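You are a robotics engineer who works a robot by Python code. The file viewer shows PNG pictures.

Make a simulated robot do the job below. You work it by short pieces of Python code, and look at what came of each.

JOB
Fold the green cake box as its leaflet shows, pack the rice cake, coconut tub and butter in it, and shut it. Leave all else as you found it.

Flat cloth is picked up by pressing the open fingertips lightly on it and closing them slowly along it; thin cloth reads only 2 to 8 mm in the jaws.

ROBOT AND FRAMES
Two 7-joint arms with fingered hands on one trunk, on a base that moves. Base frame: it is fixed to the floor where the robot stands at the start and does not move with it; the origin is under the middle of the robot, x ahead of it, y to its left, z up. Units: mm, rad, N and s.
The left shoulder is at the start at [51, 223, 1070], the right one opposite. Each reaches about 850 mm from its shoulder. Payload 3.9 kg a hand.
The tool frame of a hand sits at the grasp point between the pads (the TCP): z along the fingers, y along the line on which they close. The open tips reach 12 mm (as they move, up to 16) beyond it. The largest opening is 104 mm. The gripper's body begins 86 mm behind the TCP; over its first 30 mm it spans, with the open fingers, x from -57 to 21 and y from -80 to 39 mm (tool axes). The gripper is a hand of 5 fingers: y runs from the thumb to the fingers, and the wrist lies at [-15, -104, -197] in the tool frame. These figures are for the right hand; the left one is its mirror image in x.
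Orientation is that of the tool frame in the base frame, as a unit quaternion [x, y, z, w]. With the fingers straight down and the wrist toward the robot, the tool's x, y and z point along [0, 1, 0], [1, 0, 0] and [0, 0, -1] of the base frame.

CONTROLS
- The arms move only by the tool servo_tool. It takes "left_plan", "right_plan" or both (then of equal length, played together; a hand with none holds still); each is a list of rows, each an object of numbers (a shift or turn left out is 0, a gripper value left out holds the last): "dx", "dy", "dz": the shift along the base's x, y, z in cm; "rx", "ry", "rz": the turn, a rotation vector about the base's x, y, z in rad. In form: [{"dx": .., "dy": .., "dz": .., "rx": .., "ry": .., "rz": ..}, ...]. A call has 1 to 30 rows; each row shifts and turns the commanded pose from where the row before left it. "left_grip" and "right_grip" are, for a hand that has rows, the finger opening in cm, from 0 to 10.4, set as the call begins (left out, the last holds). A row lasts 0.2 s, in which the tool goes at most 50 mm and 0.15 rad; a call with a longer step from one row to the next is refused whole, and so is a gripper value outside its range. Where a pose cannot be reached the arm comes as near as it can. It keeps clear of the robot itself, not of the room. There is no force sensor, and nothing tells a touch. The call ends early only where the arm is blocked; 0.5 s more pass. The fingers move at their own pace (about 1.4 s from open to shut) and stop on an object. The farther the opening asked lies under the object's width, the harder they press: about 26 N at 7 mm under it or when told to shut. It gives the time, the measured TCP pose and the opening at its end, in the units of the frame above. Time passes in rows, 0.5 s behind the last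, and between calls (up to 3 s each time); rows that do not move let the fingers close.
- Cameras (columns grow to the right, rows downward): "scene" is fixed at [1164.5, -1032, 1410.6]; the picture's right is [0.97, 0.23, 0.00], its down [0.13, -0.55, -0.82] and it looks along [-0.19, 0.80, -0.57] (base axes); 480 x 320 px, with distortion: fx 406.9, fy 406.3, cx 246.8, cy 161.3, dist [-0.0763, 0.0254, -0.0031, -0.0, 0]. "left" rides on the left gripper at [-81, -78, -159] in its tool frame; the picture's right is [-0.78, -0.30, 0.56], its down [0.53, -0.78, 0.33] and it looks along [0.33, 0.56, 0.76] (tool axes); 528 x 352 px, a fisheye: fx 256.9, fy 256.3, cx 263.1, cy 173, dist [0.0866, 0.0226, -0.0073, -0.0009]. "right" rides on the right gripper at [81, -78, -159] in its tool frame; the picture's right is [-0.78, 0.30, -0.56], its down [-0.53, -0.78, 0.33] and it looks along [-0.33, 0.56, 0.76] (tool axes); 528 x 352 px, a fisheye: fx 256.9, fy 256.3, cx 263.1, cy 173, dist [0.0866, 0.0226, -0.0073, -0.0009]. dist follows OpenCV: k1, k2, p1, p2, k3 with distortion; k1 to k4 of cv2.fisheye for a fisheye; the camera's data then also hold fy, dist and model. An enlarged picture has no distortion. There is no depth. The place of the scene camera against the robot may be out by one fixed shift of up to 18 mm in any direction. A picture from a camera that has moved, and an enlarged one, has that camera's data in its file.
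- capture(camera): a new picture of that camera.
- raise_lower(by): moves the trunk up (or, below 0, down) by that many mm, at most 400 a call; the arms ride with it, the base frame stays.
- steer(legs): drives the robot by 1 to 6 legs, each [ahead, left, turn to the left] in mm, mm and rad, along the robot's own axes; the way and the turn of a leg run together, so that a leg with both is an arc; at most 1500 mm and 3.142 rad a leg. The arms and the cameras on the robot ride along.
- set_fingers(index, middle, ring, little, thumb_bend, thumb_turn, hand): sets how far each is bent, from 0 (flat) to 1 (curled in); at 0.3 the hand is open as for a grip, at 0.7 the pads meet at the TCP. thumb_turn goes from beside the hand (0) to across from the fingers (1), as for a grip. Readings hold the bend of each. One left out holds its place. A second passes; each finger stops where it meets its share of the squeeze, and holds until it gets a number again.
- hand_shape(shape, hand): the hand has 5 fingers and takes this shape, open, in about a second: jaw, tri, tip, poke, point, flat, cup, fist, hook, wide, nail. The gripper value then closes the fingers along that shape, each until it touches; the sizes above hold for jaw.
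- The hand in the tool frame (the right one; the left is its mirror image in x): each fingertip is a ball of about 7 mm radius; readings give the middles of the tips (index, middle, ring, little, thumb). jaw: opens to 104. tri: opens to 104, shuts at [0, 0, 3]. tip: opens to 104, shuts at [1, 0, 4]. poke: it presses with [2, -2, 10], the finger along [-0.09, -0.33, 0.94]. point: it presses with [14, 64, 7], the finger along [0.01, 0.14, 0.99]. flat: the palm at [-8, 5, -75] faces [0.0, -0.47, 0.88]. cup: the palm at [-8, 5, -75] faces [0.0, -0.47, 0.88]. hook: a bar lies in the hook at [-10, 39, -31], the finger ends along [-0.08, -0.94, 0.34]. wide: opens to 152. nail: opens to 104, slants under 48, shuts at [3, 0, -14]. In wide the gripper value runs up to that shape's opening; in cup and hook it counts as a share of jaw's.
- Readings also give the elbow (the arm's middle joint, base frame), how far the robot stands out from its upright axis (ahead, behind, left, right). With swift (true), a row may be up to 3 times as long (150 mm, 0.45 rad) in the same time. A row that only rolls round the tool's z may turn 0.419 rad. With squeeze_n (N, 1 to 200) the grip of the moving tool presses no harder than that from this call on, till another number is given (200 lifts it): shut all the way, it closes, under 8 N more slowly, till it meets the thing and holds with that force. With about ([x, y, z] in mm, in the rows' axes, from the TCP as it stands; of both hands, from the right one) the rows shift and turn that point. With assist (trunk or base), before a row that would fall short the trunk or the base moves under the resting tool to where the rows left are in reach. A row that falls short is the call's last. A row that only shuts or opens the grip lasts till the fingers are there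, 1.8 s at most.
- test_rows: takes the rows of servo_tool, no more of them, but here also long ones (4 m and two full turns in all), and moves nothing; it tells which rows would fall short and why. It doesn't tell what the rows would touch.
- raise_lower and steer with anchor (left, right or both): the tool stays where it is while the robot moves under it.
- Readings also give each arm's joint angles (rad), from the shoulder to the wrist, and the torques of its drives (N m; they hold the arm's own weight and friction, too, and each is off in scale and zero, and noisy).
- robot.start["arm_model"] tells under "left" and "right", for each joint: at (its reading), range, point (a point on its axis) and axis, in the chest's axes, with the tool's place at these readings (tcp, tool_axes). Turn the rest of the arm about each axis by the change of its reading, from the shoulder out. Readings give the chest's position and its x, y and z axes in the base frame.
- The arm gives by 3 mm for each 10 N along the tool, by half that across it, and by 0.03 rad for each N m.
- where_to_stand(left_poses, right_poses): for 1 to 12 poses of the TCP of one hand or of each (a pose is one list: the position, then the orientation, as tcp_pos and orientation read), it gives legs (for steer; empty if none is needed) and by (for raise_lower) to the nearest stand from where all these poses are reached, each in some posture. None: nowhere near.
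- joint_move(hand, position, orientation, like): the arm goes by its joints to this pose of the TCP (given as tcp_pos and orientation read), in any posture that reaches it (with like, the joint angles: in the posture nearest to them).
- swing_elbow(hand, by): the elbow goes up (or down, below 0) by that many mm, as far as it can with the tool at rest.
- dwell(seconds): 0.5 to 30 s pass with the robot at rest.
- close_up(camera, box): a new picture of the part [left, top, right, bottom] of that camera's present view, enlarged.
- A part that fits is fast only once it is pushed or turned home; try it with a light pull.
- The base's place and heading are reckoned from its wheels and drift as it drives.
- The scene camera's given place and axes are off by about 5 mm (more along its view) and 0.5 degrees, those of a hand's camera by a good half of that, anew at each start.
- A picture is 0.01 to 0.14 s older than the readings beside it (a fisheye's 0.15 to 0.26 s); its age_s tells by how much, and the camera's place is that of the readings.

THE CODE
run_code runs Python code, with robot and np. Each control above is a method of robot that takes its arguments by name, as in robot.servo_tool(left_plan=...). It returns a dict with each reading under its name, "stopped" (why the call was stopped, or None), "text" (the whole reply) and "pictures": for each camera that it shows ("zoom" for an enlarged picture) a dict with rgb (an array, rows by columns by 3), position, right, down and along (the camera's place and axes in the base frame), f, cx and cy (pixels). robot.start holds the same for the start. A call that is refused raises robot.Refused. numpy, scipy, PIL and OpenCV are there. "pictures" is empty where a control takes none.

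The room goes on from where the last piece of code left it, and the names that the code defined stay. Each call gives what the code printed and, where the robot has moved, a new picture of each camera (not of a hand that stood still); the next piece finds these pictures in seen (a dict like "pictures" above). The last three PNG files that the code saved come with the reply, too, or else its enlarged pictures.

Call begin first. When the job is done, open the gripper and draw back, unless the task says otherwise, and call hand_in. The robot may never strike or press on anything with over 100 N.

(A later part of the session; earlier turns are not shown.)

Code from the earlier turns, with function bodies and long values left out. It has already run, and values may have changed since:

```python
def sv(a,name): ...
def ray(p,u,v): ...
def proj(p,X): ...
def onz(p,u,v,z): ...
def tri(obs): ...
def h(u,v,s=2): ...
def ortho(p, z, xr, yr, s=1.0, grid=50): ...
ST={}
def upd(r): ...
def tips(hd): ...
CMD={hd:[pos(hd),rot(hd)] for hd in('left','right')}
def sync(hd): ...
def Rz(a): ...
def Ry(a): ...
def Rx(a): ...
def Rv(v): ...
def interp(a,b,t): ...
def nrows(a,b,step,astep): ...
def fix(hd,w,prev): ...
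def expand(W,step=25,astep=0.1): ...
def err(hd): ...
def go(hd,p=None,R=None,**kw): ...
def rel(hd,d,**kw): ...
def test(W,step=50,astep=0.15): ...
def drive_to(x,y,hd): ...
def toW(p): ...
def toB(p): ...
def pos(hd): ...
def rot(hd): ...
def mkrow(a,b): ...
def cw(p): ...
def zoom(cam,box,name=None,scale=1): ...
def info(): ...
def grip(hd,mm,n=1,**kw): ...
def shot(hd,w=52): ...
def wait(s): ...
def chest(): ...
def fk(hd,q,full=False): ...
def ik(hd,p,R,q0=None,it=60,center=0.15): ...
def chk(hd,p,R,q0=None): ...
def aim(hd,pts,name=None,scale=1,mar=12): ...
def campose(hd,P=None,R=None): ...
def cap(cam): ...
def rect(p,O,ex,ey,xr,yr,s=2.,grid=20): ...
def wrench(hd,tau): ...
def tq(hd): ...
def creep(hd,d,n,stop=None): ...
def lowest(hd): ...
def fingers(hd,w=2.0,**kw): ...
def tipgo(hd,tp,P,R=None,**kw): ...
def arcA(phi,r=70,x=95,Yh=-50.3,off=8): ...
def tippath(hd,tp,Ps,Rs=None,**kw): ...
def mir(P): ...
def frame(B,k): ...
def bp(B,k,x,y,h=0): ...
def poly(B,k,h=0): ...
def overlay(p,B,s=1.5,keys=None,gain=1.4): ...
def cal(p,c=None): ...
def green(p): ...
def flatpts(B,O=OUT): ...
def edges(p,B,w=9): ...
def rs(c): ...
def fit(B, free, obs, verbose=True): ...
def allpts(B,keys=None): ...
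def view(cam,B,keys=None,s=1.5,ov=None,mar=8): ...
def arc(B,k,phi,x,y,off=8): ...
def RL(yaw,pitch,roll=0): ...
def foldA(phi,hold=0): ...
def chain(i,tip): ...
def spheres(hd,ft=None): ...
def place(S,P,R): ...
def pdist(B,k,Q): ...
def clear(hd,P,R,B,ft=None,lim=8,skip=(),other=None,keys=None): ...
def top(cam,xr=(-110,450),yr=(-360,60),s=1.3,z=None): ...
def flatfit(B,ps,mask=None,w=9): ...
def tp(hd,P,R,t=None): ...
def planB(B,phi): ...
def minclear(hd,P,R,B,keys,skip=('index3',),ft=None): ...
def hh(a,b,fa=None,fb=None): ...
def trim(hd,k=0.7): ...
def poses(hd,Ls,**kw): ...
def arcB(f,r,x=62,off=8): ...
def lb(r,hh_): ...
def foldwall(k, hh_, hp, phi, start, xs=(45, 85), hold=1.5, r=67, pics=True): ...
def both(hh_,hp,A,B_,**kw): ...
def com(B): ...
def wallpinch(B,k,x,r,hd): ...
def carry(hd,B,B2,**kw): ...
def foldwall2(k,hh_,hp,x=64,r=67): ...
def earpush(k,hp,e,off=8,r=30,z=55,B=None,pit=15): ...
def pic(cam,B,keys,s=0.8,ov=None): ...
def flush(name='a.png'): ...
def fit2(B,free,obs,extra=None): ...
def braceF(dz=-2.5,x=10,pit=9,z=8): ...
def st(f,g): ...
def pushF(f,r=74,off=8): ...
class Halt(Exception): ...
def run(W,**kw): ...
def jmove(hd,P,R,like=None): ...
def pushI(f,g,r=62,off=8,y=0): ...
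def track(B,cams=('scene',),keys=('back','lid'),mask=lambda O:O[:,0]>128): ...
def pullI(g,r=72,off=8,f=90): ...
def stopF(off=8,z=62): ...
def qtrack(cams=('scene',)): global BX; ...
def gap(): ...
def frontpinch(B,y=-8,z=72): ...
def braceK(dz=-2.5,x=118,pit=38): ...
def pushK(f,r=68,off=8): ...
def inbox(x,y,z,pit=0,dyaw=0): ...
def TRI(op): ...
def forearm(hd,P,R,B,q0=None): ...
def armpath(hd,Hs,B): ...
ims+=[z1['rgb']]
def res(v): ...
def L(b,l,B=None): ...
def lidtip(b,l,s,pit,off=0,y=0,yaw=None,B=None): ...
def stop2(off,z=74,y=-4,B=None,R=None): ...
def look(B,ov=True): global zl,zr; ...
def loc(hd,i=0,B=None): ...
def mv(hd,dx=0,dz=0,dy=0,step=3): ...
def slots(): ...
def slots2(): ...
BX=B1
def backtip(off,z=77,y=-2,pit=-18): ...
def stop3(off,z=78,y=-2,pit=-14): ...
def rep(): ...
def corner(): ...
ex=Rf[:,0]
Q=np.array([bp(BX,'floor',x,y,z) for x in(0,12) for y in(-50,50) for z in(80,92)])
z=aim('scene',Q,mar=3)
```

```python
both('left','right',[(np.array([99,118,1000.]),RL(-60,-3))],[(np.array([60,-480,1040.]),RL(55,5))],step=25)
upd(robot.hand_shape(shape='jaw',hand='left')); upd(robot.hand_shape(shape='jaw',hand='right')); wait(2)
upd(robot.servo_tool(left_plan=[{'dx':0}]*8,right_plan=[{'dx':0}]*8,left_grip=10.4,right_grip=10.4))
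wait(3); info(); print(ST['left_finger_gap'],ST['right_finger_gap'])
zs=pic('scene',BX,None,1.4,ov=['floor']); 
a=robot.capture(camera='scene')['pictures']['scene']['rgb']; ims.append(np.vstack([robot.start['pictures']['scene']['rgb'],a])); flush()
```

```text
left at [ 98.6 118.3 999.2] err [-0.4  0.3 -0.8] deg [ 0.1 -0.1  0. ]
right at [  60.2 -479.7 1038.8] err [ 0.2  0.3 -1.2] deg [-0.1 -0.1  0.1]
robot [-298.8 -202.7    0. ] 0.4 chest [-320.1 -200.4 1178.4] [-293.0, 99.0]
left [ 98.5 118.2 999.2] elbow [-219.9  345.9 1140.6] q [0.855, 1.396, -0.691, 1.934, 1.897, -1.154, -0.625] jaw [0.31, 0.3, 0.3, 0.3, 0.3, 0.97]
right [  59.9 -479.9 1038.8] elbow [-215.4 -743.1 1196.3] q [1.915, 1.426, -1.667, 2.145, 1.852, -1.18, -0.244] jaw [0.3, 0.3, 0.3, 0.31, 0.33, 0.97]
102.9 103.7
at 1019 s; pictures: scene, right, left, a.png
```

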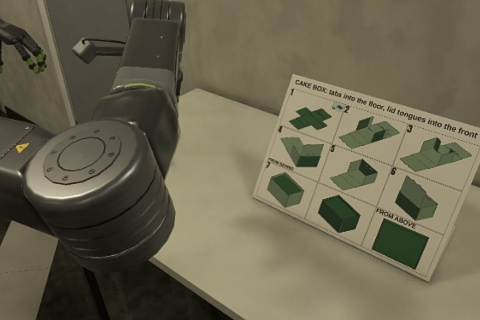

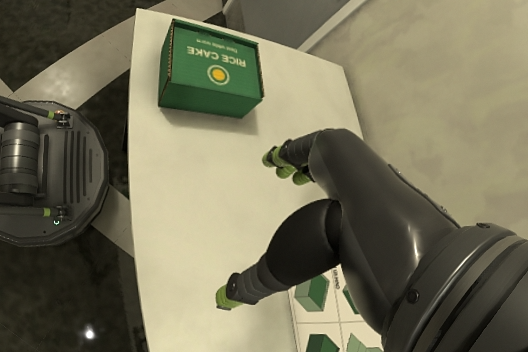

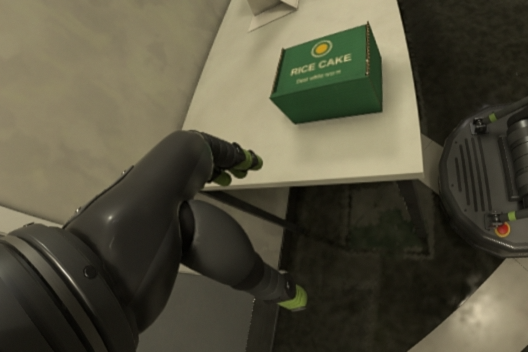

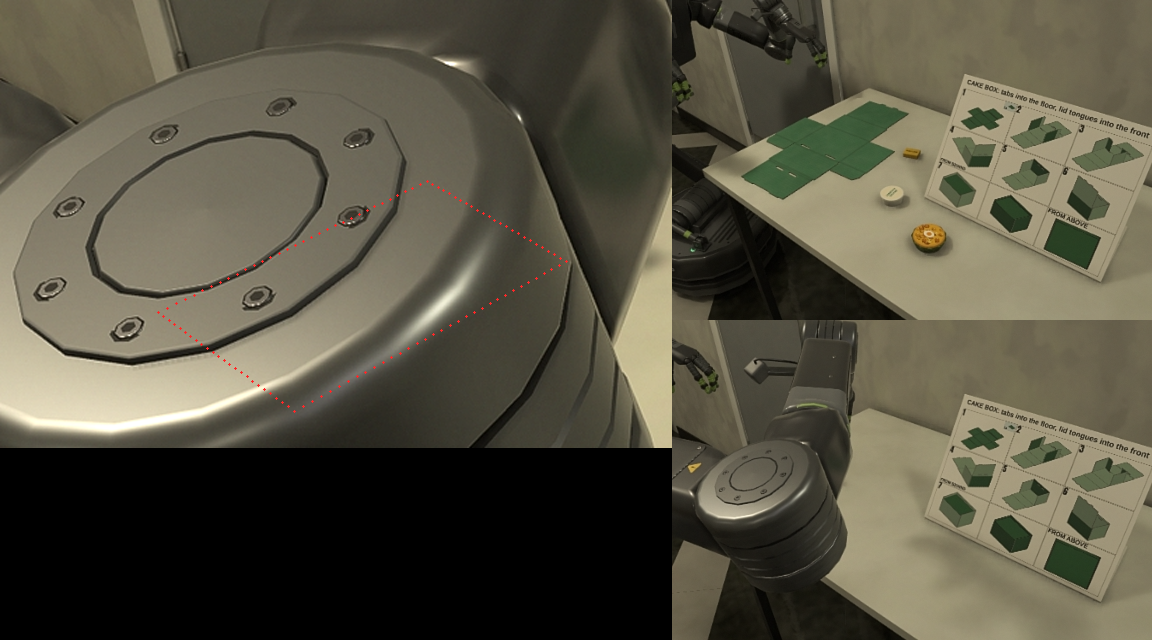

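Request:
hand_in()

```text
Handed in.
```

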